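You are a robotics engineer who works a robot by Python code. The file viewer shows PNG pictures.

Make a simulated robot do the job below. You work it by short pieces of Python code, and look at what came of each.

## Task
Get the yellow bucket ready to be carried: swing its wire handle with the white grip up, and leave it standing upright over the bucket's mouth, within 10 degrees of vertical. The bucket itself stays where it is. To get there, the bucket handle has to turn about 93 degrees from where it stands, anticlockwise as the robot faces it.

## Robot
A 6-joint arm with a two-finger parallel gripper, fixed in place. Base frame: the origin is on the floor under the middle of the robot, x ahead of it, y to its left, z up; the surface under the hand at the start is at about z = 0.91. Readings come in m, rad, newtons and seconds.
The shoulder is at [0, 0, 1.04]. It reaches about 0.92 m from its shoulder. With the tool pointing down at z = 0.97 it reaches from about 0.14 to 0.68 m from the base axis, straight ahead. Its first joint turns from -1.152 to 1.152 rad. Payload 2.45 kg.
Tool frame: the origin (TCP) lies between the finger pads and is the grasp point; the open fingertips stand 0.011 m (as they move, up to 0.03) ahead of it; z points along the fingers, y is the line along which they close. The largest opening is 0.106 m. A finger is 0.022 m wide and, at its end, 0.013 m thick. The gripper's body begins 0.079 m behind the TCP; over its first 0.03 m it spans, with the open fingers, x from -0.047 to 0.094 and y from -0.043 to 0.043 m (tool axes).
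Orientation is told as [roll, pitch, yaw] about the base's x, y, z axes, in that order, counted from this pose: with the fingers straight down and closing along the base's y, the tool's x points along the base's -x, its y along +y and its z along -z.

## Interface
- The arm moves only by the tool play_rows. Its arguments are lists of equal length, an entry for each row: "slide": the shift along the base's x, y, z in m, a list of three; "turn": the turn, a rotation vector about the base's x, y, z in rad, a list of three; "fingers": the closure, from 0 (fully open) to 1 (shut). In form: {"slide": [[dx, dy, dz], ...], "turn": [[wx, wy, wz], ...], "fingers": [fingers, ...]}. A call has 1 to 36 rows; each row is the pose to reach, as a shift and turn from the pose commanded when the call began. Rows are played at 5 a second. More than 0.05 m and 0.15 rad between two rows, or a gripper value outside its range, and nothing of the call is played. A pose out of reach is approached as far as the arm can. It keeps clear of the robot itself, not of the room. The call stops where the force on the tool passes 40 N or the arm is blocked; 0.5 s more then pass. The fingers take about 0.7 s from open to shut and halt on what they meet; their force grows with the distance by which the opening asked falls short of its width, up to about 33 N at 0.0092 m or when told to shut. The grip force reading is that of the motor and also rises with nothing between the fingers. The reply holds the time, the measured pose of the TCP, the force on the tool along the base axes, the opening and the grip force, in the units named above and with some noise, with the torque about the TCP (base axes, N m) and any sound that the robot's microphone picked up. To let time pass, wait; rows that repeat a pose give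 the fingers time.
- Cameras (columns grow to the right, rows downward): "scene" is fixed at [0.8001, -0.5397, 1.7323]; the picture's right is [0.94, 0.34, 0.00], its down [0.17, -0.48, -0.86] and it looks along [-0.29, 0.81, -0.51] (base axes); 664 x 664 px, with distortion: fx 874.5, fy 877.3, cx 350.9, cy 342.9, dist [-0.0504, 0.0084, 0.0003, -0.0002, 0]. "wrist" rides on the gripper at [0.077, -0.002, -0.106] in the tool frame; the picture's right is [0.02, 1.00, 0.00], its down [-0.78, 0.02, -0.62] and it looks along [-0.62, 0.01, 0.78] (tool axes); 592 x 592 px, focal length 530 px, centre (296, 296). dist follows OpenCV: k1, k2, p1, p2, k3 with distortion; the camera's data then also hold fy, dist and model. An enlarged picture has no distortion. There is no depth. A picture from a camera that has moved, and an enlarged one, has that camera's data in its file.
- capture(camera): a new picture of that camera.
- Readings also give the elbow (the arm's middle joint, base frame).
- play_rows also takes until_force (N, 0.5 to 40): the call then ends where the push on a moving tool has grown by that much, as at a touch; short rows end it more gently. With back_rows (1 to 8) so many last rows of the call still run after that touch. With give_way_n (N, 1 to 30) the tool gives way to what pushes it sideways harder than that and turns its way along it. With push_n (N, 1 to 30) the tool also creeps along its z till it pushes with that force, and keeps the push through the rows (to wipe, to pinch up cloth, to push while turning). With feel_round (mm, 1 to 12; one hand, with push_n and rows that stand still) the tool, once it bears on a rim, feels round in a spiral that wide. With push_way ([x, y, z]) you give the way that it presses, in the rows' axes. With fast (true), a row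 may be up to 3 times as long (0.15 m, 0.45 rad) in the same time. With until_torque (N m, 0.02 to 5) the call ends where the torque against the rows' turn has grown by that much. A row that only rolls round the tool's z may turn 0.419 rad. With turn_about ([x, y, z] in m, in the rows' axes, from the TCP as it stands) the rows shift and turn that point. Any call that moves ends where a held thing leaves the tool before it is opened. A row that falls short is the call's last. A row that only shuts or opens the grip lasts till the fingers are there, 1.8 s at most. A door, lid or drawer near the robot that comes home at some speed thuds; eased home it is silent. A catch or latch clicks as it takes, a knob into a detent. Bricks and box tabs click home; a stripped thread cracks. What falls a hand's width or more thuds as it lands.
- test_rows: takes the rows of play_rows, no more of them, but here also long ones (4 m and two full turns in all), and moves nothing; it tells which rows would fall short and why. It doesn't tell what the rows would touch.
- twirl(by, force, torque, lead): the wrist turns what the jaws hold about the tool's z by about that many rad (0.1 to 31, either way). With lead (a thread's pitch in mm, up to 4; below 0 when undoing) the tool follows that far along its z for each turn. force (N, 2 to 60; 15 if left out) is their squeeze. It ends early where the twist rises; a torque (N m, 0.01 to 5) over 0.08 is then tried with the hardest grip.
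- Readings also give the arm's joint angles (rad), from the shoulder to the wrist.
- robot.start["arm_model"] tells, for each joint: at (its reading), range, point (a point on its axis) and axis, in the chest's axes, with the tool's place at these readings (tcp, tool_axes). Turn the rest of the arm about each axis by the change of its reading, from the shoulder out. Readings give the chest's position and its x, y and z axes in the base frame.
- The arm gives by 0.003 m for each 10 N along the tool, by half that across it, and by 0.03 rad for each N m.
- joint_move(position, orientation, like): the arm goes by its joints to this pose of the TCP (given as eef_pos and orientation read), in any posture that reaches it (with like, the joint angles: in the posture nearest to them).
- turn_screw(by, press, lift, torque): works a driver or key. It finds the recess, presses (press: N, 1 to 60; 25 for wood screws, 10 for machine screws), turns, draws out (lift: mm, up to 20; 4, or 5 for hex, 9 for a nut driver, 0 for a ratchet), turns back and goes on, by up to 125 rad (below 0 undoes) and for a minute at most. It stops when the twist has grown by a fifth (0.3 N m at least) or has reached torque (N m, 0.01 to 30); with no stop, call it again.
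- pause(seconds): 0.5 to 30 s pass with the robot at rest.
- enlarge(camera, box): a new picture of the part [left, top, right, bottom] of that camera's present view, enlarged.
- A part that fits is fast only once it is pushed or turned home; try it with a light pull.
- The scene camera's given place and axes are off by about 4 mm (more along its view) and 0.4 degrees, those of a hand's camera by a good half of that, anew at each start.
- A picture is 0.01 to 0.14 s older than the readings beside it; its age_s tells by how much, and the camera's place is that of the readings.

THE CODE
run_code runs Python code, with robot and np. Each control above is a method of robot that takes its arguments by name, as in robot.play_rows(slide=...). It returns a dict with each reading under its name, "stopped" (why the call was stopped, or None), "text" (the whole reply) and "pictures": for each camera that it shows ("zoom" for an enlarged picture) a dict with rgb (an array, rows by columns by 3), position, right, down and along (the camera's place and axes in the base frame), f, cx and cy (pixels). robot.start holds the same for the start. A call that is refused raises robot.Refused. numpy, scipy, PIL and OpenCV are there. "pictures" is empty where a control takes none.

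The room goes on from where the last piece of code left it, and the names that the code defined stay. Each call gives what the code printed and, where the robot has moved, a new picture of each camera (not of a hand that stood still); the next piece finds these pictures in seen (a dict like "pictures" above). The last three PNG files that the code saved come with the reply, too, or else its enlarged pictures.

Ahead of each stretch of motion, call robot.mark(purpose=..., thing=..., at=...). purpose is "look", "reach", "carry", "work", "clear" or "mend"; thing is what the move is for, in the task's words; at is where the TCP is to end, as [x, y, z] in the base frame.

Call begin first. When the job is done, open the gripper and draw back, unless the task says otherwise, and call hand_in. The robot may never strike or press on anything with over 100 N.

Request:
begin()

```text
The code runs in /workdir/runs/start0.
time: 0.0
eef_pos: [0.4981, -0.1198, 1.2298]
orientation: [0.0, 0.001, -0.001]
contact_force: [0.9, 0.1, 0.0]
ft_torque: [0.01, -0.02, -0.02]
grip_width: 0.1059
grip_force: 0.1
joint angles: [0.239, 0.567, 0.0, 1.018, 0.0, 1.571, -0.239]
elbow: [0.1637, -0.0395, 1.3048]
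chest position: [-0.0006, 0.0002, 1.0398]
chest axes: [[1.0, 0.0, 0.0], [0.0, 1.0, 0.0], [0.0, 0.0, 1.0]]
at 0 s; pictures: scene, wrist
```

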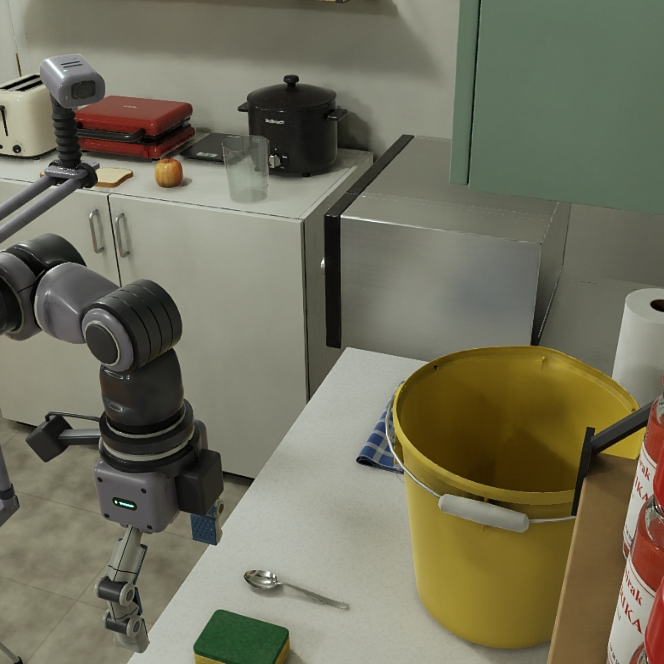

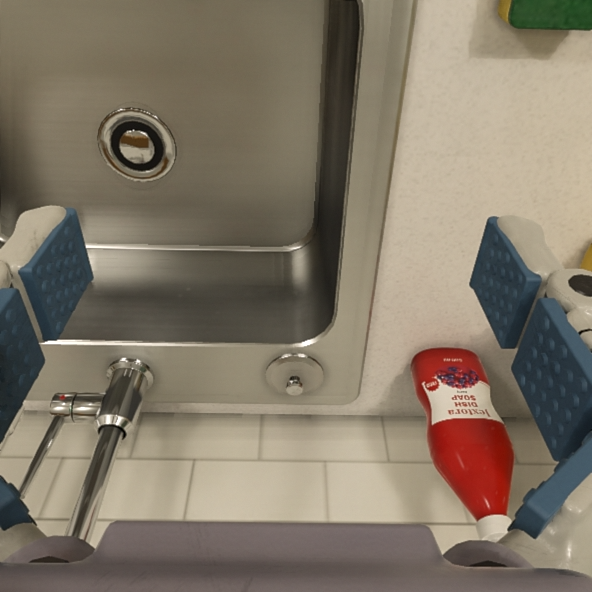

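```python
print({k:v for k,v in robot.start.items() if k!='pictures'})
for c,p in robot.start['pictures'].items():
    print(c,{k:v for k,v in p.items() if k!='rgb'})
z1=robot.enlarge(camera='scene',box=[360,330,664,664])
print({k:v for k,v in z1['pictures']['zoom'].items() if k!='rgb'}, z1['pictures']['zoom']['rgb'].shape)
z2=robot.enlarge(camera='scene',box=[370,370,480,480])
z3=robot.enlarge(camera='scene',box=[420,440,590,610])
```

```text
{'stopped': None, 'text': 'time: 0.0\neef_pos: [0.4981, -0.1198, 1.2298]\norientation: [0.0, 0.001, -0.001]\ncontact_force: [0.9, 0.1, 0.0]\nft_torque: [0.01, -0.02, -0.02]\ngrip_width: 0.1059\ngrip_force: 0.1\njoint angles: [0.239, 0.567, 0.0, 1.018, 0.0, 1.571, -0.239]\nelbow: [0.1637, -0.0395, 1.3048]\nchest position: [-0.0006, 0.0002, 1.0398]\nchest axes: [[1.0, 0.0, 0.0], [0.0, 1.0, 0.0], [0.0, 0.0, 1.0]]', 'time': 0.0, 'eef_pos': [0.4981, -0.1198, 1.2298], 'orientation': [0.0, 0.001, -0.001], 'contact_force': [0.9, 0.1, 0.0], 'ft_torque': [0.01, -0.02, -0.02], 'grip_width': 0.1059, 'grip_force': 0.1, 'joint angles': [0.239, 0.567, 0.0, 1.018, 0.0, 1.571, -0.239], 'elbow': [0.1637, -0.0395, 1.3048], 'chest position': [-0.0006, 0.0002, 1.0398], 'chest axes': [[1.0, 0.0, 0.0], [0.0, 1.0, 0.0], [0.0, 0.0, 1.0]], 'arm_model': {'at': [0.23876, 0.56741, 0.0, 1.01735, 0.0, 1.5708, -0.23876], 'range': [[-1.11701, 1.11701], [-0.90757, 1.46608], [0.0, 0.0], [0.48869, 2.9147], [-2.86234, 2.86234], [-2.00713, 2.00713], [-3.00197, 3.00197]], 'point': [[0.0, 0.0, -0.115], [0.0, 0.0, 0.0], [0.0489, -0.0119, 0.0789], [0.1629, -0.0396, 0.2631], [0.401, -0.0976, 0.4145], [0.4982, -0.1212, 0.4145], [0.4982, -0.1212, 0.3505]], 'axis': [[0.0, 0.0, -1.0], [0.0, 0.0, 0.0], [0.0, 0.0, 0.0], [0.0, 0.0, 0.0], [0.9717, -0.2364, 0.0], [0.2364, 0.9716, -0.0001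], [0.0, -0.0001, -1.0]], 'slides': [False, False, False, False, False, False, False], 'tcp': [0.4982, -0.1212, 0.1885], 'tool_axes': [[-1.0, 0.0, 0.0], [0.0, 1.0, -0.0001], [0.0, -0.0001, -1.0]]}}
scene {'position': array([ 0.8001, -0.5397,  1.7323]), 'right': array([0.9402, 0.3406, 0.    ]), 'down': array([ 0.1731, -0.4779, -0.8612]), 'along': array([-0.2933,  0.8097, -0.5083]), 'f': 874.5, 'cx': 350.9, 'cy': 342.9, 'fy': 877.3, 'dist': array([-0.0504,  0.0084,  0.0003, -0.0002,  0.    ]), 'model': 'radial', 'age_s': 0.067}
wrist {'position': array([ 0.4212, -0.1215,  1.3346]), 'right': array([-2.100e-02,  9.998e-01, -6.000e-04]), 'down': array([0.7838, 0.0167, 0.6208]), 'along': array([ 0.6207,  0.0127, -0.784 ]), 'f': 530.5, 'cx': 296.0, 'cy': 296.0, 'age_s': 0.042}
{'position': array([ 0.8001, -0.5397,  1.7323]), 'right': array([0.9402, 0.3406, 0.    ]), 'down': array([ 0.1731, -0.4779, -0.8612]), 'along': array([-0.2933,  0.8097, -0.5083]), 'f': 1722.4, 'cx': 10.5, 'cy': 25.4, 'age_s': 0.067} (664, 664, 3)
at 0 s; pictures: 002_zoom.png, 003_zoom.png, 004_zoom.png
```

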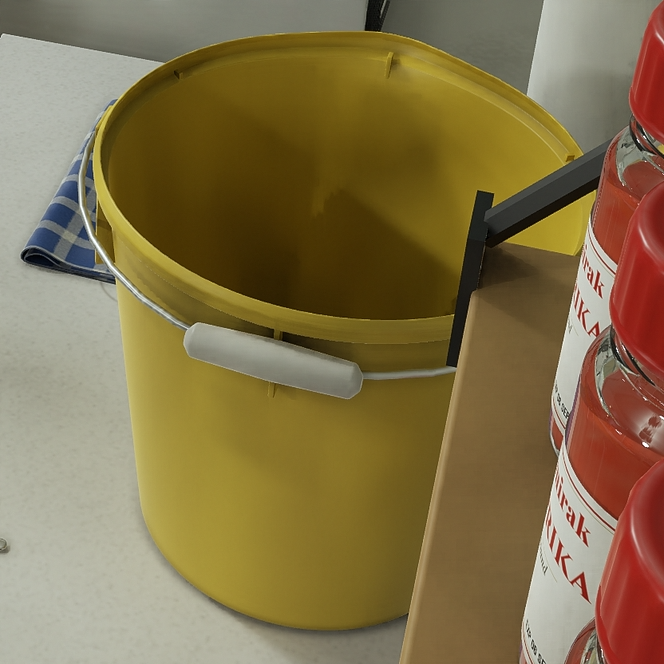

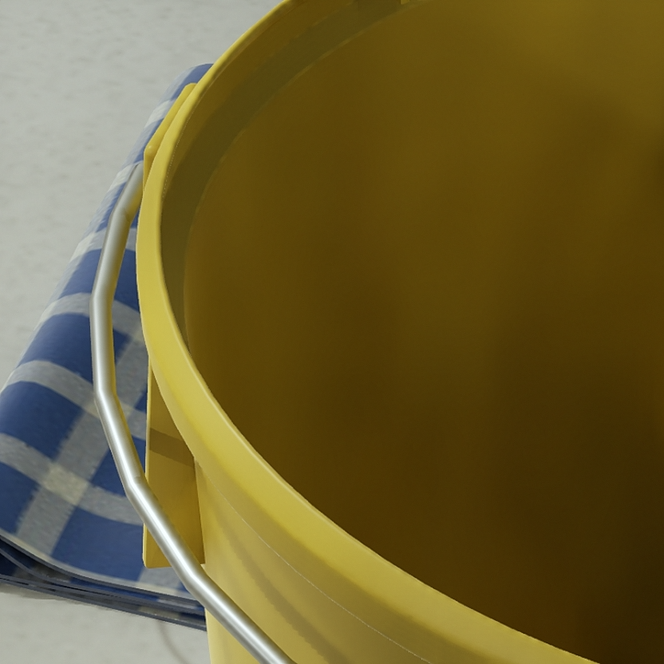

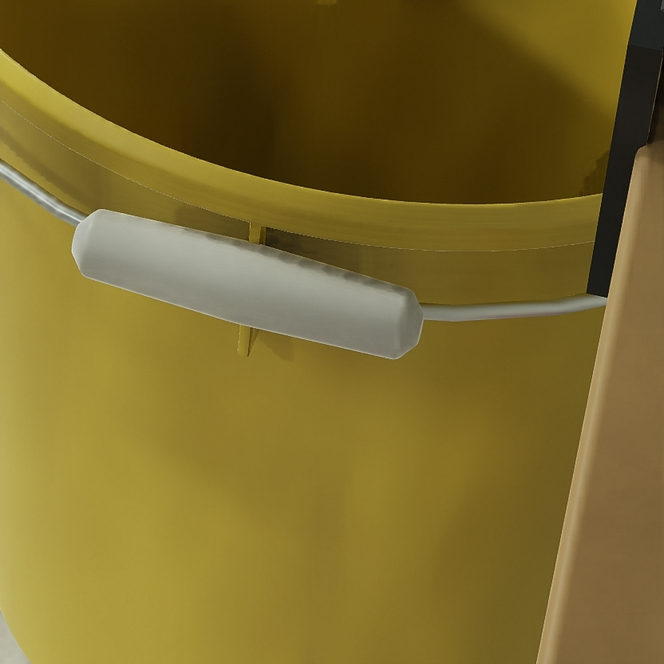

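```python
import cv2
from PIL import Image
from scipy.optimize import least_squares
def ray(p,u,v):
    if 'dist' in p:
        K=np.array([[p['f'],0,p['cx']],[0,p['fy'],p['cy']],[0,0,1]])
        x,y=cv2.undistortPoints(np.array([[[u,v]]],float),K,np.array(p['dist']))[0,0]
    else:
        x=(u-p['cx'])/p['f']; y=(v-p['cy'])/p['f']
    d=np.array(p['right'])*x+np.array(p['down'])*y+np.array(p['along'])
    return np.array(p['position']), d/np.linalg.norm(d)
def onz(p,u,v,z):
    o,d=ray(p,u,v); return o+d*(z-o[2])/d[2]
def proj(p,X):
    X=np.atleast_2d(X)-np.array(p['position'])
    x=X@np.array(p['right']);y=X@np.array(p['down']);z=X@np.array(p['along'])
    x=x/z;y=y/z
    if 'dist' in p:
        k1,k2,p1,p2,k3=p['dist'];r2=x*x+y*y
        s=1+k1*r2+k2*r2*r2+k3*r2**3
        x,y=x*s+2*p1*x*y+p2*(r2+2*x*x), y*s+p1*(r2+2*y*y)+2*p2*x*y
    return np.stack([p['f']*x+p['cx'],p.get('fy',p['f'])*y+p['cy']],1)
Z=z1['pictures']['zoom']
rgb=Z['rgb']
hsv=cv2.cvtColor(rgb,cv2.COLOR_RGB2HSV)
m=((hsv[...,0]>15)&(hsv[...,0]<35)&(hsv[...,1]>150)).astype(np.uint8)
Image.fromarray(m*255).save('m.png')
for u in range(150,410,20):
    vs=np.where(m[:,u])[0]; print(u,vs.min(),vs.max(),onz(Z,u,vs.max(),0.91).round(3))
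```

```text
150 73 389 [0.585 0.338 0.91 ]
170 62 560 [0.638 0.195 0.91 ]
190 53 581 [0.654 0.183 0.91 ]
210 46 595 [0.668 0.177 0.91 ]
230 41 606 [0.682 0.173 0.91 ]
250 38 615 [0.694 0.17  0.91 ]
270 35 621 [0.706 0.17  0.91 ]
290 34 625 [0.718 0.171 0.91 ]
310 33 628 [0.73  0.173 0.91 ]
330 32 629 [0.741 0.176 0.91 ]
350 32 627 [0.752 0.182 0.91 ]
370 29 624 [0.763 0.188 0.91 ]
390 35 618 [0.773 0.196 0.91 ]
at 0 s; pictures: m.png
```

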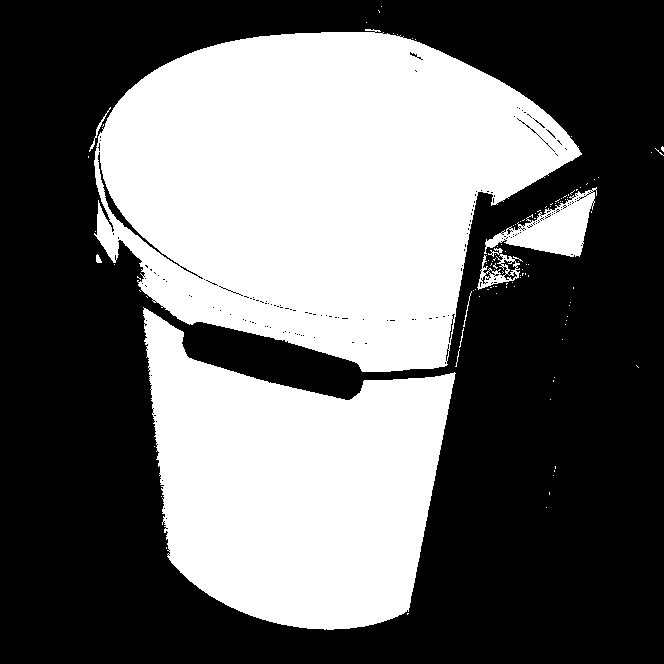

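```python
pts=[(u,np.where(m[:,u])[0].max()+0.5) for u in range(170,405,10)]+[(146,524),(155,542)]
P=np.array([onz(Z,u,v,0.91) for u,v in pts])
f=least_squares(lambda c:np.hypot(P[:,0]-c[0],P[:,1]-c[1])-c[2],[0.7,0.28,0.11]);print(f.x,np.abs(f.fun).max())
base=f.x
# rim outer top edge
rim=[(u,np.where(m[:,u])[0].min()-0.5) for u in range(130,330,20)]+[(99,165),(103,190),(130,232),(170,266),(220,293),(280,311),(340,319),(400,320),(450,315),(560,125),(580,151)]
for z in np.arange(1.10,1.26,0.01):
    P=np.array([onz(Z,u,v,z) for u,v in rim])
    f=least_squares(lambda c:np.hypot(P[:,0]-c[0],P[:,1]-c[1])-c[2],[0.7,0.28,0.11]);print(round(z,3),f.x.round(4),np.abs(f.fun).max().round(4), onz(Z,272,360,z-0.03).round(3))
a=robot.enlarge(camera='scene',box=[440,0,664,224])
b=robot.enlarge(camera='scene',box=[500,300,664,464])
c=robot.enlarge(camera='scene',box=[0,330,334,664])
```

```text
[0.70449869 0.27317862 0.10339527] 0.0007466374302672746
1.1 [0.6908 0.3801 0.1569] 0.003 [0.685 0.214 1.07 ]
1.11 [0.6926 0.3656 0.1545] 0.003 [0.687 0.202 1.08 ]
1.12 [0.6943 0.351  0.152 ] 0.0029 [0.689 0.191 1.09 ]
1.13 [0.696  0.3365 0.1495] 0.0029 [0.691 0.18  1.1  ]
1.14 [0.6977 0.3219 0.147 ] 0.0028 [0.692 0.168 1.11 ]
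1.15 [0.6995 0.3074 0.1445] 0.0028 [0.694 0.157 1.12 ]
1.16 [0.7012 0.2928 0.142 ] 0.0027 [0.696 0.145 1.13 ]
1.17 [0.7029 0.2783 0.1396] 0.0027 [0.698 0.134 1.14 ]
1.18 [0.7047 0.2637 0.1371] 0.0027 [0.699 0.123 1.15 ]
1.19 [0.7064 0.2492 0.1346] 0.0026 [0.701 0.111 1.16 ]
1.2 [0.7081 0.2346 0.1321] 0.0026 [0.703 0.1   1.17 ]
1.21 [0.7098 0.2201 0.1296] 0.0025 [0.705 0.089 1.18 ]
1.22 [0.7116 0.2055 0.1272] 0.0025 [0.706 0.077 1.19 ]
1.23 [0.7133 0.191  0.1247] 0.0024 [0.708 0.066 1.2  ]
1.24 [0.715  0.1764 0.1222] 0.0024 [0.71  0.054 1.21 ]
1.25 [0.7168 0.1619 0.1197] 0.0023 [0.711 0.043 1.22 ]
at 0 s; pictures: 005_zoom.png, 006_zoom.png, 007_zoom.png
```

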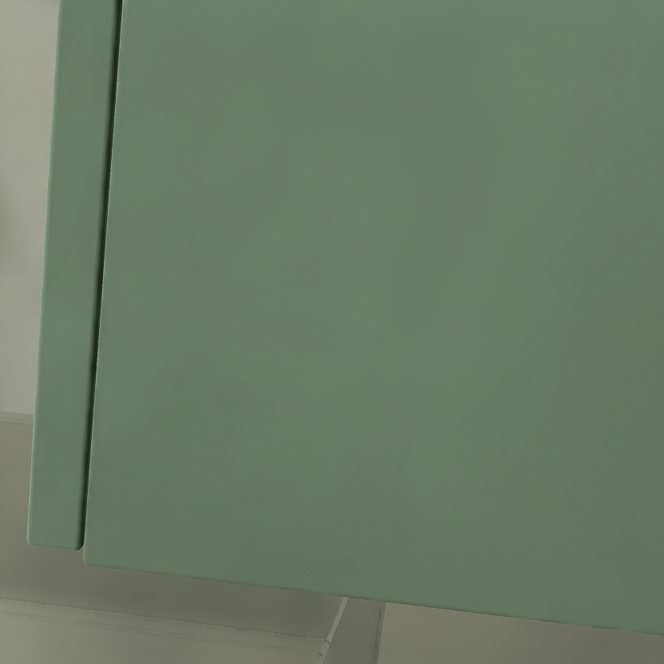

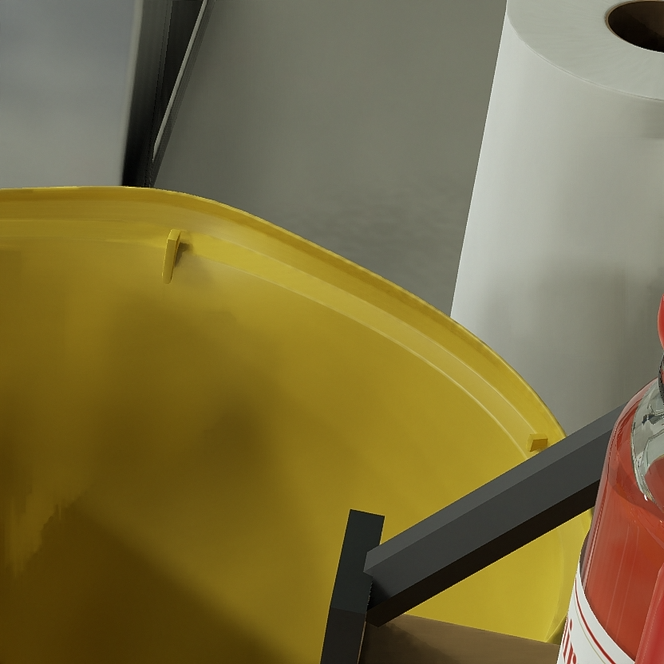

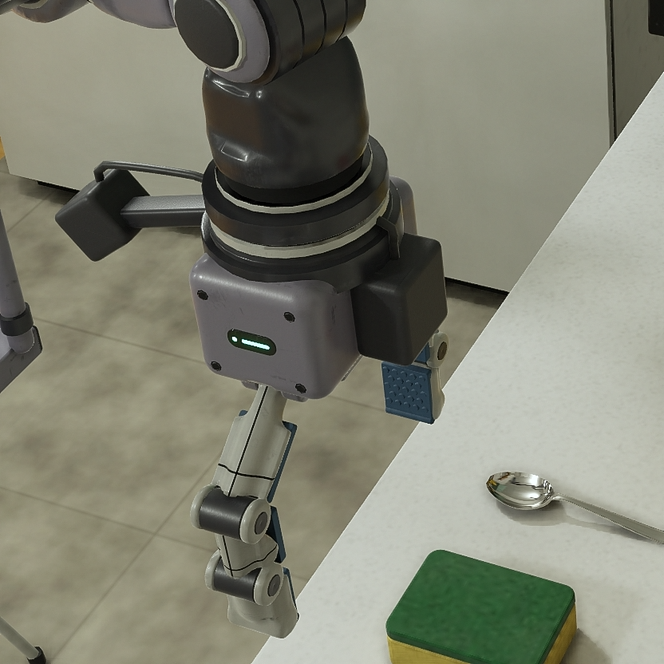

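```python
Z2=z2['pictures']['zoom'];Z3=z3['pictures']['zoom']
for z in [1.13,1.14,1.145,1.15,1.16]:
    A=onz(Z3,80,240,z);B=onz(Z3,416,324,z)
    print(z,'grip',A.round(3),B.round(3),((A+B)/2).round(3),np.linalg.norm(A-B).round(4),np.degrees(np.arctan2(*(B-A)[1::-1])).round(1))
    W=[onz(Z2,u,v,z+dz) for u,v,dz in [(142,172,.008),(122,215,.006),(101,300,.005),(106,400,.004),(135,487,.003),(195,580,.002),(275,660,.001)]]+[onz(Z3,u,v,z) for u,v in [(78,218),(425,313),(500,312),(600,302)]]
    for w in W: print('    ',w.round(3),np.hypot(w[0]-.704,w[1]-.273).round(4))
g=robot.enlarge(camera='scene',box=[428,460,540,572])
W0=robot.start['pictures']['wrist']
print(onz(W0,300,415,.91),onz(W0,520,28,.94),onz(W0,588,255,.91))
S=robot.start['pictures']['scene']
print(onz(S,217,610,.94),onz(S,289,628,.94),onz(S,193,650,.94), onz(S,347,348,.91),onz(S,130,662,.91))
```

```text
1.13 grip [0.65  0.147 1.13 ] [0.741 0.145 1.13 ] [0.696 0.146 1.13 ] 0.0906 -1.3
     [0.55  0.301 1.138] 0.156
     [0.55  0.288 1.136] 0.1542
     [0.555 0.26  1.135] 0.1495
     [0.565 0.231 1.134] 0.1448
     [0.578 0.208 1.133] 0.1412
     [0.597 0.187 1.132] 0.1375
     [0.616 0.172 1.131] 0.1341
     [0.648 0.156 1.13 ] 0.1303
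     [0.742 0.15  1.13 ] 0.1289
     [0.761 0.157 1.13 ] 0.1292
     [0.785 0.17  1.13 ] 0.1311
1.14 grip [0.653 0.136 1.14 ] [0.742 0.134 1.14 ] [0.697 0.135 1.14 ] 0.0891 -1.3
     [0.555 0.287 1.148] 0.1499
     [0.555 0.274 1.146] 0.1493
     [0.559 0.247 1.145] 0.1472
     [0.569 0.218 1.144] 0.1454
     [0.582 0.196 1.143] 0.1442
     [0.6   0.175 1.142] 0.1429
     [0.619 0.16  1.141] 0.1414
     [0.65  0.144 1.14 ] 0.1397
     [0.743 0.138 1.14 ] 0.1402
     [0.761 0.145 1.14 ] 0.1399
     [0.785 0.158 1.14 ] 0.1407
1.145 grip [0.654 0.13  1.145] [0.742 0.128 1.145] [0.698 0.129 1.145] 0.0884 -1.3
     [0.557 0.28  1.153] 0.1474
     [0.557 0.267 1.151] 0.1474
     [0.561 0.24  1.15 ] 0.1465
     [0.571 0.212 1.149] 0.1461
     [0.584 0.19  1.148] 0.1461
     [0.602 0.169 1.147] 0.1459
     [0.621 0.154 1.146] 0.1453
     [0.651 0.138 1.145] 0.1446
     [0.744 0.133 1.145] 0.1458
     [0.762 0.14  1.145] 0.1453
     [0.785 0.152 1.145] 0.1456
1.15 grip [0.655 0.124 1.15 ] [0.743 0.122 1.15 ] [0.699 0.123 1.15 ] 0.0876 -1.3
     [0.559 0.273 1.158] 0.1451
     [0.559 0.26  1.156] 0.1457
     [0.563 0.233 1.155] 0.1462
     [0.573 0.205 1.154] 0.1472
     [0.586 0.184 1.153] 0.1483
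     [0.603 0.163 1.152] 0.1491
     [0.622 0.148 1.151] 0.1493
     [0.653 0.133 1.15 ] 0.1496
     [0.744 0.127 1.15 ] 0.1514
     [0.762 0.134 1.15 ] 0.1508
     [0.785 0.146 1.15 ] 0.1506
1.16 grip [0.658 0.113 1.16 ] [0.744 0.111 1.16 ] [0.701 0.112 1.16 ] 0.0861 -1.3
     [0.563 0.258 1.168] 0.1417
     [0.563 0.246 1.166] 0.1435
     [0.567 0.22  1.165] 0.1466
     [0.577 0.192 1.164] 0.1503
     [0.589 0.171 1.163] 0.1533
     [0.607 0.151 1.162] 0.1561
     [0.625 0.136 1.161] 0.1578
     [0.655 0.121 1.16 ] 0.1597
     [0.745 0.116 1.16 ] 0.1627
     [0.763 0.122 1.16 ] 0.1618
     [0.786 0.134 1.16 ] 0.1608
[ 0.94564448 -0.10570489  0.91      ] [0.49878854 0.03176583 0.94      ] [0.70104861 0.16506149 0.91      ]
[0.40488843 0.08738958 0.94      ] [0.49543677 0.09178007 0.94      ] [0.4066098  0.02548857 0.94      ] [0.32513801 0.75052902 0.91      ] [0.33186936 0.00627176 0.91      ]
at 0 s; pictures: 008_zoom.png
```

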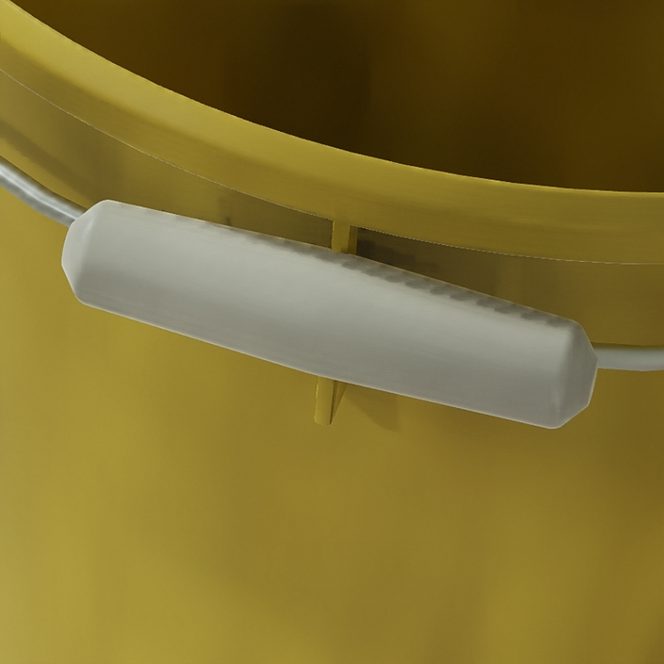

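```python
from scipy.spatial.transform import Rotation as Rot
R0=np.diag([-1.,1,-1])
def Rof(r): return Rot.from_euler('xyz',r['orientation']).as_matrix()@R0
am=robot.start['arm_model']
AX=np.array(am['axis'],float);AX[1]=AX[3]=AX[5];PT=np.array(am['point']);Q0=np.array(am['at'])
def fk(q):
    R=np.eye(3);t=np.zeros(3)
    for i in range(7):
        if i==2: continue
        Ri=Rot.from_rotvec(AX[i]*(q[i]-Q0[i])).as_matrix()
        t=t+R@(PT[i]-Ri@PT[i]);R=R@Ri
    return R@np.array(am['tcp'])+t+[0,0,1.04],R@np.array(am['tool_axes']).T
def ik(p,R,q):
    def e(x):
        pp,RR=fk(np.insert(x,2,0));return np.r_[pp-p,0.3*Rot.from_matrix(RR@R.T).as_rotvec()]
    return np.insert(least_squares(e,np.delete(q,2)).x,2,0)
def Rgrasp(al,th=0,yaw=0):
    a=np.radians(al);z=np.array([np.cos(a),np.sin(a),0]);x=np.array([-np.sin(a),np.cos(a),0])
    return Rot.from_euler('z',yaw,degrees=True).as_matrix()@Rot.from_euler('x',-th,degrees=True).as_matrix()@np.c_[x,np.cross(z,x),z]
def ease(n):
    s=np.arange(1,n+1)/n; return 0.5*s+0.5*(3*s*s-2*s**3)
def rows(p0,Ra,poses,fing):
    return dict(slide=[(p-p0).tolist() for p,R in poses],turn=[Rot.from_matrix(R@Ra.T).as_rotvec().tolist() for p,R in poses],fingers=[float(f) for f in fing])
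def line(p0,Ra,p1,Rb,n):
    w=Rot.from_matrix(Rb@Ra.T).as_rotvec()
    return [(p0+(p1-p0)*s,Rot.from_rotvec(w*s).as_matrix()@Ra) for s in ease(n)]
def wcam(p,R):
    return dict(position=p+R@[.077,-.002,-.106],right=R@[.021,1,0],down=R@[-.784,.017,-.621],along=R@[-.621,.013,.784],f=530.5,cx=296,cy=296)
p0=np.array(robot.start['eef_pos']);Ra=Rof(robot.start)
p1=np.array([0.565,0.05,1.20]);R1=Rgrasp(38)
path=line(p0,Ra,p1,R1,16)
q=Q0.copy()
for p,R in path:
    q=ik(p,R,q);print(q.round(2))
c=wcam(p1,R1);print(c['position'])
print(proj(c,[[.946,.115,1.486],[.946,.208,1.451],[.946,.3,1.416],[.654,.13,1.145],[.742,.128,1.145],[.557,.275,1.153]]).round())
print(robot.test_rows(**rows(p0,Ra,path,0.5*ease(16)))['text'])
H=np.array([.704,.273,1.154]);pg=np.array([.65,.112,1.146])
for th in range(-3,95,6):
    Rr=Rot.from_euler('x',-(th+3),degrees=True).as_matrix()
    q=ik(H+Rr@(pg-H),Rgrasp(38,th),q);print(th,q.round(2))
```

```text
[ 0.25  0.55  0.    1.04  0.06  1.55 -0.22]
[ 0.26  0.53  0.    1.08  0.13  1.52 -0.21]
[ 0.28  0.5   0.    1.14  0.22  1.47 -0.2 ]
[ 0.3   0.47  0.    1.21  0.32  1.41 -0.2 ]
[ 0.32  0.42  0.    1.3   0.44  1.35 -0.21]
[ 0.34  0.38  0.    1.4   0.57  1.28 -0.23]
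[ 0.35  0.33  0.    1.51  0.71  1.21 -0.27]
[ 0.36  0.29  0.    1.62  0.86  1.15 -0.32]
[ 0.37  0.25  0.    1.73  1.03  1.1  -0.39]
[ 0.36  0.22  0.    1.84  1.2   1.06 -0.48]
[ 0.35  0.19  0.    1.94  1.38  1.04 -0.57]
[ 0.33  0.17  0.    2.02  1.56  1.03 -0.66]
[ 0.31  0.16  0.    2.1   1.73  1.04 -0.75]
[ 0.28  0.16  0.    2.16  1.88  1.07 -0.83]
[ 0.25  0.16  0.    2.21  2.01  1.1  -0.89]
[ 0.23  0.16  0.    2.24  2.1   1.13 -0.94]
[0.43406493 0.04541671 1.198     ]
[[ 587.  226.]
 [ 553.  129.]
 [ 519.   33.]
 [ 164.   85.]
 [ 200.  148.]
 [ 108. -719.]]
every row is in reach
-3 [ 0.06  0.47  0.    2.02  2.32  1.12 -1.06]
3 [ 0.06  0.43  0.    1.99  2.25  1.01 -1.06]
9 [ 0.05  0.39  0.    1.96  2.18  0.91 -1.05]
15 [ 0.04  0.36  0.    1.91  2.09  0.8  -1.03]
21 [ 0.02  0.33  0.    1.86  1.99  0.7  -0.99]
27 [-0.01  0.32  0.    1.8   1.87  0.6  -0.92]
33 [-0.05  0.31  0.    1.74  1.7   0.51 -0.82]
39 [-0.08  0.32  0.    1.66  1.48  0.42 -0.65]
45 [-0.13  0.33  0.    1.59  1.17  0.37 -0.41]
51 [-0.18  0.35  0.    1.5   0.8   0.35 -0.1 ]
57 [-0.23  0.38  0.    1.42  0.42  0.37  0.2 ]
63 [-0.28  0.42  0.    1.32  0.12  0.43  0.44]
69 [-0.34  0.47  0.    1.21 -0.11  0.52  0.58]
75 [-0.39  0.54  0.    1.09 -0.27  0.62  0.67]
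81 [-0.45  0.62  0.    0.95 -0.39  0.73  0.7 ]
87 [-0.5   0.73  0.    0.77 -0.48  0.86  0.69]
93 [-0.55  0.93  0.    0.43 -0.53  1.05  0.61]
at 0 s; pictures: scene, wrist
```

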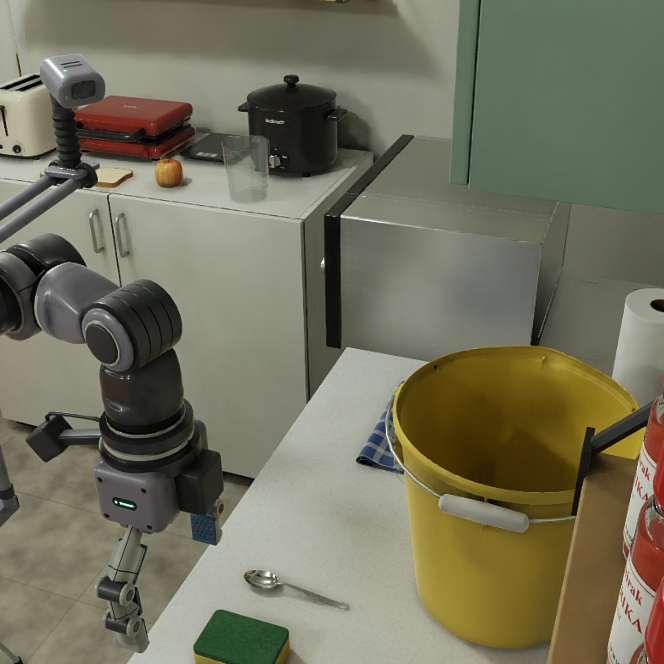

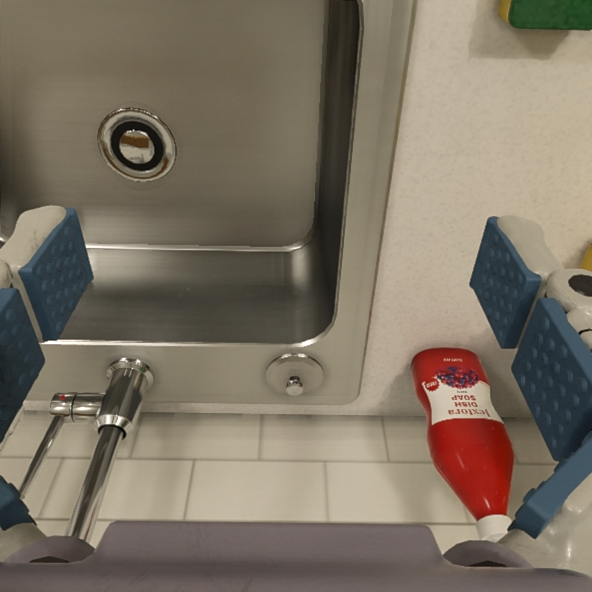

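```python
p1=np.array([0.565,0.066,1.195]);R1=Rgrasp(31)
path=line(p0,Ra,p1,R1,17)
rw=rows(p0,Ra,path,0.45*ease(17))
t=robot.test_rows(**rw);print(t['text'])
if 'every row' in t['text']:
    robot.mark(purpose='reach',thing="white grip of the bucket's handle",at=p1.tolist())
    r=robot.play_rows(**rw);print(r['text'])
```

```text
every row is in reach
time: 3.8
eef_pos: [0.5662, 0.0638, 1.1929]
orientation: [1.569, -0.002, -1.033]
contact_force: [-0.1, -0.7, 0.3]
ft_torque: [-0.01, 0.05, -0.03]
grip_width: 0.0596
grip_force: 0.0
joint angles: [0.138, 0.105, 0.0, 2.145, 1.567, 0.675, 0.0]
elbow: [0.0322, -0.0042, 1.3512]
joints allow a turn about the tool's z of: [2.967, -2.967]
chest position: [-0.0006, 0.0002, 1.0398]
chest axes: [[1.0, 0.0, 0.0], [0.0, 1.0, 0.0], [0.0, 0.0, 1.0]]
at 4 s; pictures: scene, wrist
```

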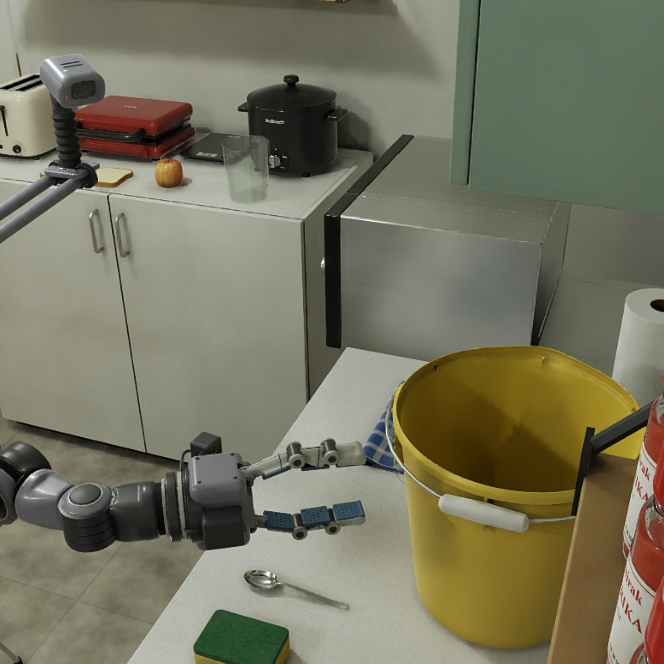

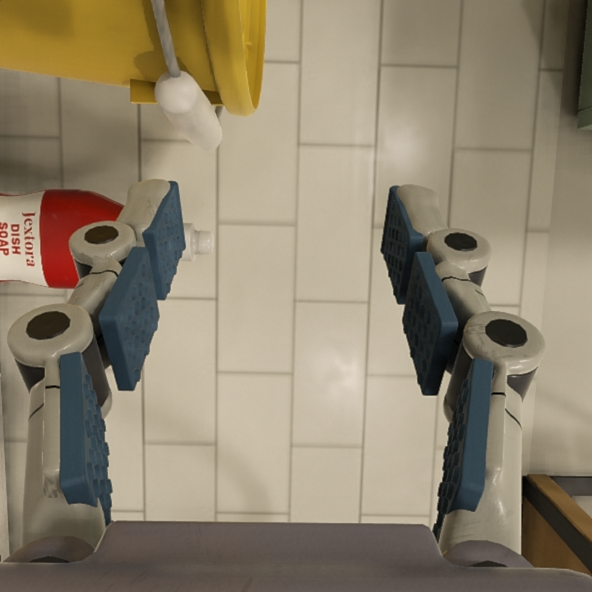

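```python
W1=seen['wrist'];S1=seen['scene']
print({k:v for k,v in W1.items() if k!='rgb'})
o,d=ray(W1,578,128);cab=o+d*(0.946-o[0])/d[0];print('cab rear',cab)
o,d=ray(S,450,183);print('cab front',o+d*(cab[1]-o[1])/d[1],o+d*(cab[2]-o[2])/d[2])
w1=robot.enlarge(camera='wrist',box=[110,0,280,170])['pictures']['zoom']
s1=robot.enlarge(camera='scene',box=[260,420,390,550])['pictures']['zoom']
```

```text
{'position': array([0.434 , 0.0761, 1.1917]), 'right': array([-0.0112,  0.0231,  0.9997]), 'down': array([-0.1341, -0.9908,  0.0214]), 'along': array([ 0.991 , -0.1338,  0.0142]), 'f': 530.5, 'cx': 296.0, 'cy': 296.0, 'age_s': 0.044}
cab rear [0.946      0.17189544 1.46019751]
cab front [0.6342304  0.17189544 1.46542296] [0.63098268 0.18582848 1.46019751]
at 4 s; pictures: 014_zoom.png, 015_zoom.png
```

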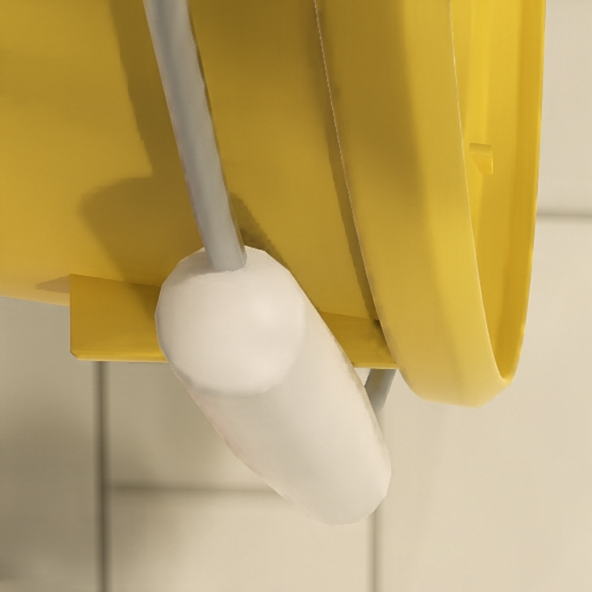

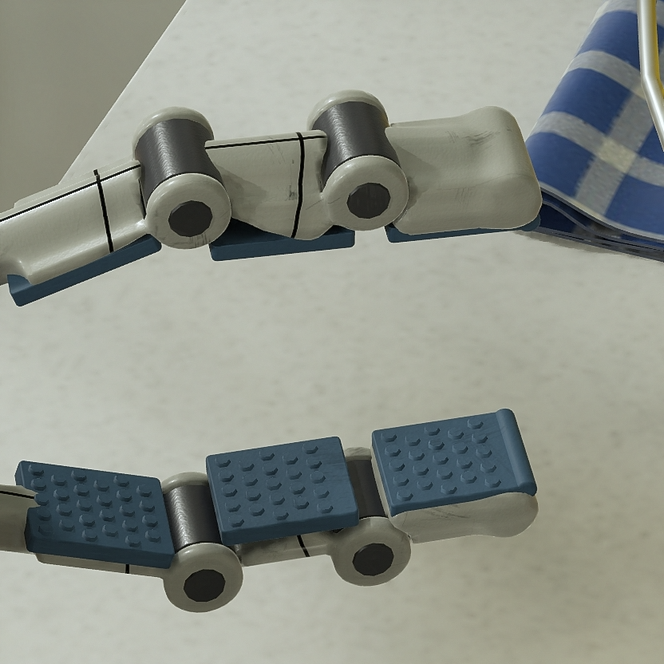

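```python
G=g['pictures']['zoom']
def tri(*obs):
    A=np.zeros((3,3));b=np.zeros(3);rs=[ray(*o) for o in obs]
    for o,d in rs:
        M=np.eye(3)-np.outer(d,d);A+=M;b+=M@o
    X=np.linalg.solve(A,b)
    return X,[np.linalg.norm(np.cross(X-o,d)).round(4) for o,d in rs]
gA,e=tri((w1,230,320),(G,92,252));print(gA,e, 74/w1['f']*np.dot(gA-w1['position'],w1['along']))
gB,e=tri((w1,336,470),(G,568,375));print(gB,e)
print('wire in',tri((w1,228,262),(G,76,217)))
print('rib bottom',tri((w1,73,358),(G,316,422)))
pc=np.array(r['eef_pos']);Rc=Rof(r)
# lower finger's distal pad corners, in tool frame
for uv in [(500,410),(531,490),(373,432),(389,510),(342,437),(207,457)]:
    X=onz(s1,*uv,pc[2]-0.0298);print(uv,(Rc.T@(X-pc)).round(4))
for uv in [(178,182),(185,238),(155,232),(165,298),(392,187),(382,243),(410,250),(398,303)]:
    o,d=ray(W1,*uv);o=Rc.T@(o-pc);d=Rc.T@d;yy=0.0298*np.sign(uv[0]-296);print(uv,(o+d*(yy-o[1])/d[1]).round(4))
for uv in [(470,406),(505,385),(415,398),(0,297)]:
    o,d=ray(w1,*uv);print('rim',o+d*(0.722-o[0])/d[0])
w2=robot.enlarge(camera='wrist',box=[100,160,260,320])['pictures']['zoom']
s2=robot.enlarge(camera='scene',box=[350,365,461,476])['pictures']['zoom']
```

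```text
[0.65746674 0.12836997 1.14520633] [np.float64(0.0007), np.float64(0.0007)] 0.0085636368480002
[0.73975905 0.12510612 1.14496301] [np.float64(0.0012), np.float64(0.0012)]
wire in (array([0.65297826, 0.13399133, 1.14641104]), [np.float64(0.0013), np.float64(0.0013)])
rib bottom (array([0.69782604, 0.13232546, 1.11540142]), [np.float64(0.001), np.float64(0.001)])
(500, 410) [ 0.0094 -0.0297  0.0235]
(531, 490) [-0.014  -0.0298  0.0248]
(373, 432) [ 0.0077 -0.0298 -0.0016]
(389, 510) [-0.0144 -0.0298 -0.0024]
(342, 437) [ 0.0074 -0.0298 -0.0077]
(207, 457) [ 0.0067 -0.0298 -0.0338]
(178, 182) [ 0.0164 -0.0298  0.0162]
(185, 238) [-0.0004 -0.0298  0.0162]
(155, 232) [ 0.0181 -0.0298 -0.0107]
(165, 298) [ 0.0007 -0.0298 -0.0114]
(392, 187) [0.0041 0.0298 0.0404]
(382, 243) [-0.0178  0.0298  0.043 ]
(410, 250) [0.0033 0.0298 0.0069]
(398, 303) [-0.016   0.0298  0.009 ]
rim [0.722      0.13135918 1.16693934]
rim [0.722      0.13453324 1.17215414]
rim [0.722      0.13230978 1.15868076]
rim [0.722      0.14523854 1.09696936]
at 4 s; pictures: 016_zoom.png, 017_zoom.png
```

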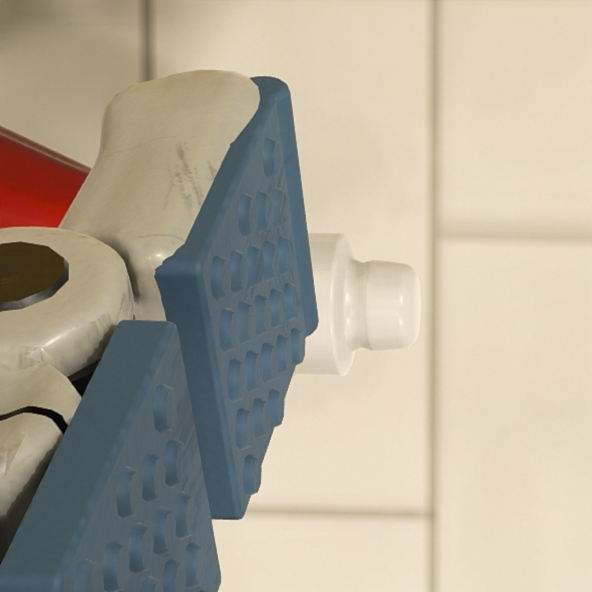

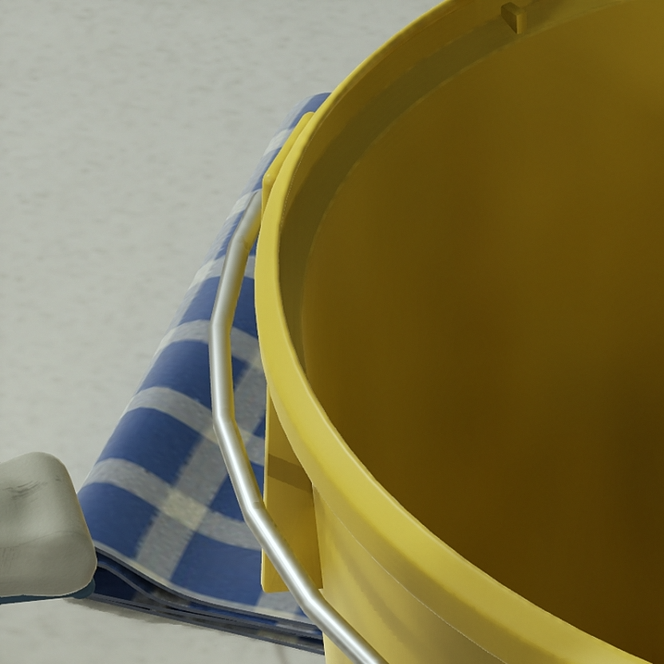

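```python
for a_,b_ in [((288,85),(503,411)),((316,325),(530,487)),((203,260),(374,432)),((243,515),(389,508))]:
    X,e=tri((w2,*a_),(s1,*b_));print((Rc.T@(X-pc)).round(4),e)
pg=np.array([0.6485,0.1087,1.148]);Rg=Rgrasp(30,-3)
H=np.array([.704,.273,1.156])
q=np.array(r['joint angles'])
poses=[]
for th in range(-3,95,6):
    Rr=Rot.from_euler('x',-(th+3),degrees=True).as_matrix()
    p=H+Rr@(pg+(np.array([.008,.009,0]) if th>20 else 0)-H);poses.append((p,Rgrasp(30,th)))
    q=ik(p,Rgrasp(30,th),q);print(th,p.round(3),q.round(2))
print(robot.test_rows(**rows(p1,R1,poses,[.7]*len(poses)))['text'])
```

```text
[ 0.0117 -0.032   0.0247] [np.float64(0.0002), np.float64(0.0002)]
[-0.01   -0.0324  0.0256] [np.float64(0.0002), np.float64(0.0002)]
[ 0.0119 -0.0331 -0.0005] [np.float64(0.0004), np.float64(0.0004)]
[-0.0089 -0.0334 -0.001 ] [np.float64(0.0008), np.float64(0.0008)]
-3 [0.648 0.109 1.148] [ 0.01  0.41  0.    2.1   2.52  1.05 -1.17]
3 [0.648 0.109 1.165] [ 0.01  0.37  0.    2.07  2.47  0.94 -1.19]
9 [0.648 0.111 1.182] [ 0.    0.33  0.    2.04  2.41  0.84 -1.21]
15 [0.648 0.114 1.199] [-0.01  0.3   0.    1.99  2.35  0.73 -1.22]
21 [0.656 0.128 1.212] [-0.05  0.31  0.    1.92  2.31  0.61 -1.25]
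27 [0.656 0.135 1.227] [-0.07  0.29  0.    1.87  2.23  0.5  -1.24]
33 [0.656 0.143 1.241] [-0.1   0.29  0.    1.81  2.13  0.4  -1.21]
39 [0.656 0.152 1.254] [-0.14  0.29  0.    1.75  1.98  0.29 -1.13]
45 [0.656 0.163 1.266] [-0.18  0.3   0.    1.68  1.69  0.2  -0.91]
51 [0.656 0.175 1.277] [-0.22  0.31  0.    1.61  1.08  0.13 -0.37]
57 [0.656 0.188 1.286] [-0.27  0.34  0.    1.53  0.22  0.15  0.41]
63 [0.656 0.203 1.295] [-0.32  0.37  0.    1.45 -0.24  0.23  0.8 ]
69 [0.656 0.217 1.301] [-0.37  0.41  0.    1.37 -0.46  0.33  0.93]
75 [0.656 0.233 1.306] [-0.42  0.46  0.    1.28 -0.59  0.43  0.98]
81 [0.656 0.249 1.31 ] [-0.46  0.52  0.    1.18 -0.68  0.53  0.98]
87 [0.656 0.265 1.311] [-0.51  0.59  0.    1.07 -0.74  0.64  0.95]
93 [0.656 0.281 1.311] [-0.56  0.67  0.    0.96 -0.79  0.74  0.9 ]
every row is in reach
at 4 s; pictures: scene, wrist
```

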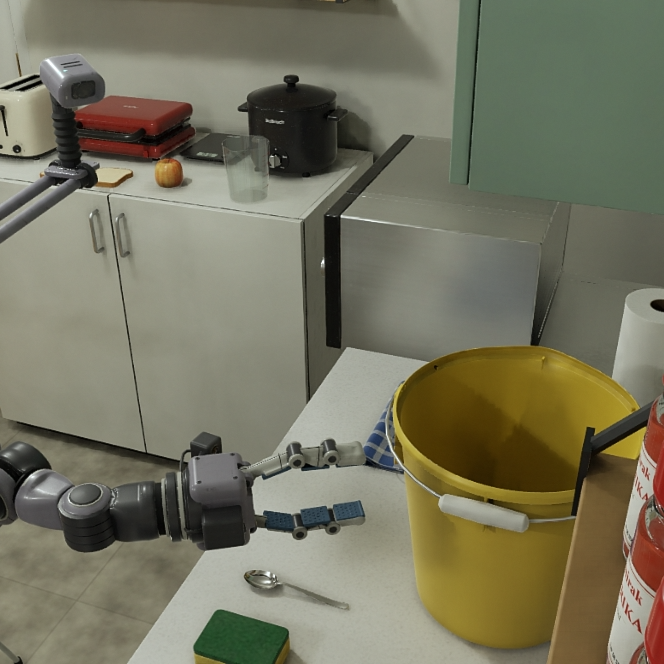

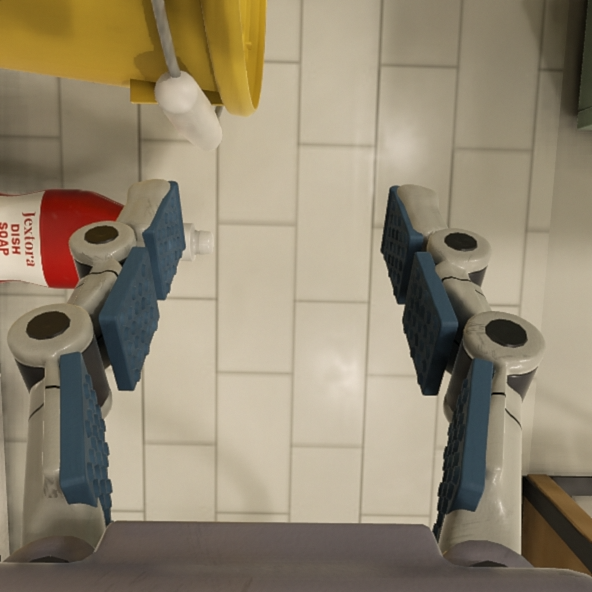

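```python
cur_p=np.array([0.5655,0.065,1.1935]);cur_R=R1
p2=np.array([0.648,0.1045,1.1475]);R2=Rgrasp(35,-3)
n=8;path=line(cur_p,cur_R,p2,R2,n)
s=ease(n)
for i in range(n): path[i][0][2]=cur_p[2]+(p2[2]-cur_p[2])*(1-(1-s[i])**2.2)
rw=rows(cur_p,cur_R,path,0.45+0.23*s)
robot.mark(purpose='reach',thing="white grip of the bucket's handle",at=p2.tolist())
r=robot.play_rows(**rw);print(r['text']);cur_p,cur_R=p2,R2
w3=robot.enlarge(camera='wrist',box=[170,110,410,350])['pictures']['zoom']
s3=robot.enlarge(camera='scene',box=[400,450,530,580])['pictures']['zoom']
```

```text
time: 6.0
eef_pos: [0.6469, 0.1038, 1.1471]
orientation: [1.604, 0.038, -0.964]
contact_force: [1.0, 0.1, -0.4]
ft_torque: [-0.01, -0.01, -0.03]
grip_width: 0.0331
grip_force: 0.1
joint angles: [0.054, 0.456, 0.0, 2.244, 1.623, 0.661, -0.003]
elbow: [0.1373, -0.0072, 1.3199]
joints allow a turn about the tool's z of: [2.967, -2.967]
chest position: [-0.0006, 0.0002, 1.0398]
chest axes: [[1.0, 0.0, 0.0], [0.0, 1.0, 0.0], [0.0, 0.0, 1.0]]
at 6 s; pictures: scene, wrist, 021_zoom.png, 022_zoom.png
```

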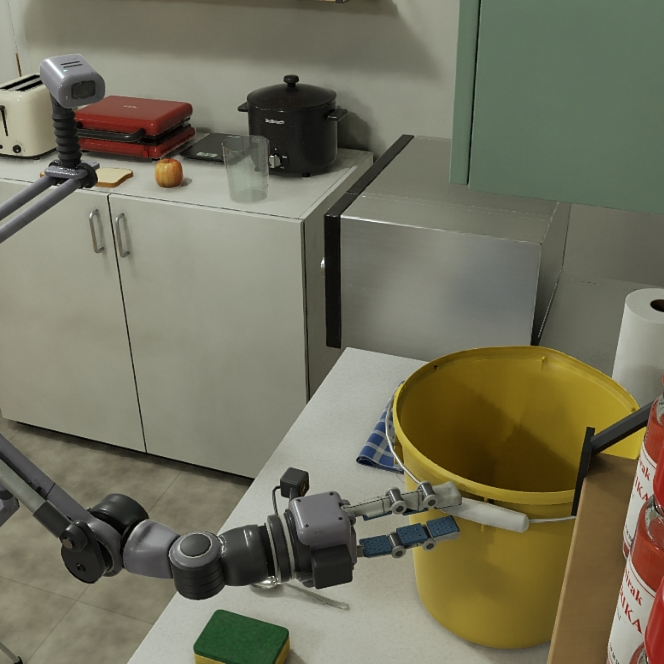

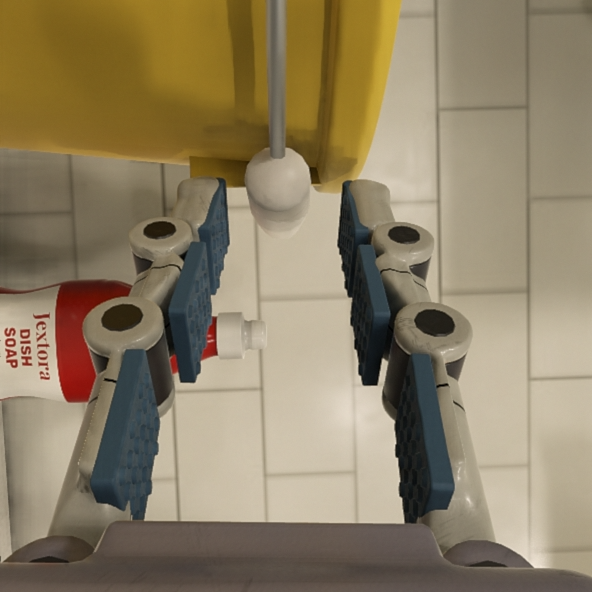

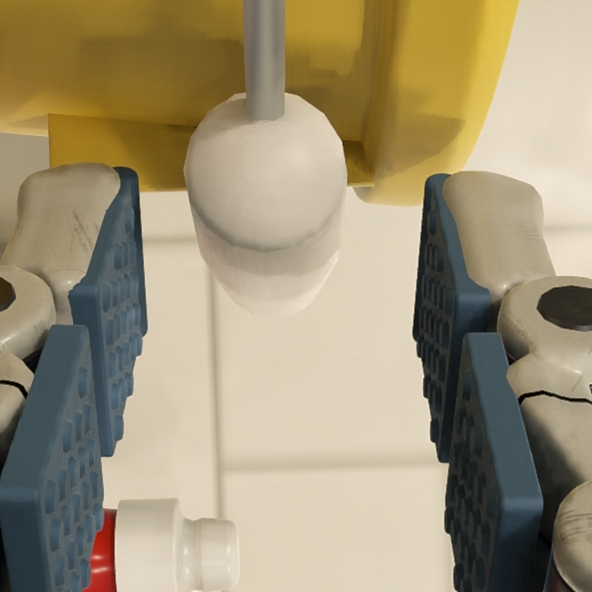

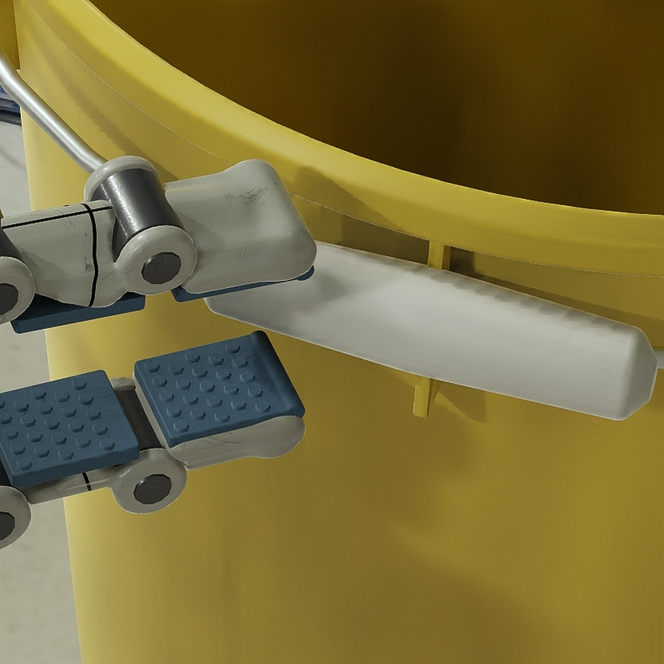

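```python
W2=seen['wrist'];S2=seen['scene']
pc=np.array(r['eef_pos']);Rc=Rof(r)
for a_,b_ in [((w3,135,170),(s3,258,332)),((w3,146,333),(s3,301,408))]:
    X,e=tri(a_,b_);print(X.round(4),(Rc.T@(X-pc)).round(4),e)
print('grip near',tri((w3,266,172),(G,92,252)),tri((w3,266,172),(w1,230,320)))
print('grip far',tri((w3,272,266),(G,568,375)))
print('dia',160/w3['f']*np.dot(gA-w3['position'],w3['along']))
o,d=ray(w3,415,206);print('rim',o+d*(0.705-o[0])/d[0])
o,d=ray(w3,0,132);print('wall',o+d*(0.69-o[0])/d[0])
# wire plane from the wrist picture (seen edge-on), cut with the scene rays
o,d1=ray(W2,277,2);_,d2=ray(W2,277.5,150);nrm=np.cross(d1,d2);nrm/=np.linalg.norm(nrm);print('plane',nrm)
for u,v in [(142,172),(122,215),(101,300),(106,400),(135,487),(195,580),(275,660)]:
    o2,d=ray(Z2,u,v);X=o2+d*np.dot(o-o2,nrm)/np.dot(d,nrm);print(X.round(4))
# rim's top edge, near half
rimtop=[(s3,75,0),(s3,150,55),(s3,250,112),(s3,350,153),(s3,450,184),(s3,550,204),(s3,660,214),(Z2,162,250),(Z2,190,350),(Z2,270,465),(Z2,185,130),(Z,450,315),(Z,400,319),(Z,150,72),(Z,200,49),(Z,560,125),(Z,580,151)]
for z in [1.168,1.17,1.172,1.174]:
    P=np.array([onz(*a,z) for a in rimtop])
    f=least_squares(lambda c:np.hypot(P[:,0]-c[0],P[:,1]-c[1])-c[2],[0.7,0.28,0.11]);print(z,f.x.round(4),np.abs(f.fun).max().round(4))
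```

```text
[0.6654 0.1305 1.1292] [ 0.0107 -0.0193  0.0298] [np.float64(0.0007), np.float64(0.0007)]
[0.6785 0.1128 1.1283] [-0.0113 -0.0194  0.0305] [np.float64(0.0008), np.float64(0.0008)]
grip near (array([0.65741823, 0.12885265, 1.14429488]), [np.float64(0.0011), np.float64(0.0011)]) (array([0.66313099, 0.12909251, 1.14341986]), [np.float64(0.0001), np.float64(0.0001)])
grip far (array([0.73975106, 0.12592242, 1.14393135]), [np.float64(0.0014), np.float64(0.0014)])
dia 0.01698874149859174
rim [0.705      0.12994856 1.16390826]
wall [0.69       0.13932453 1.10866962]
plane [-0.01785755  0.03263584 -0.99930777]
[0.5557 0.2834 1.1503]
[0.5563 0.2687 1.1498]
[0.5607 0.2416 1.1488]
[0.5709 0.2133 1.1477]
[0.5835 0.1913 1.1468]
[0.6012 0.1706 1.1458]
[0.6204 0.1552 1.1449]
1.168 [0.7035 0.2818 0.1386] 0.0018
1.17 [0.7038 0.2789 0.1381] 0.0018
1.172 [0.7041 0.2759 0.1376] 0.0018
1.174 [0.7045 0.273  0.1371] 0.0018
at 6 s; pictures: none, as the robot has not moved
```

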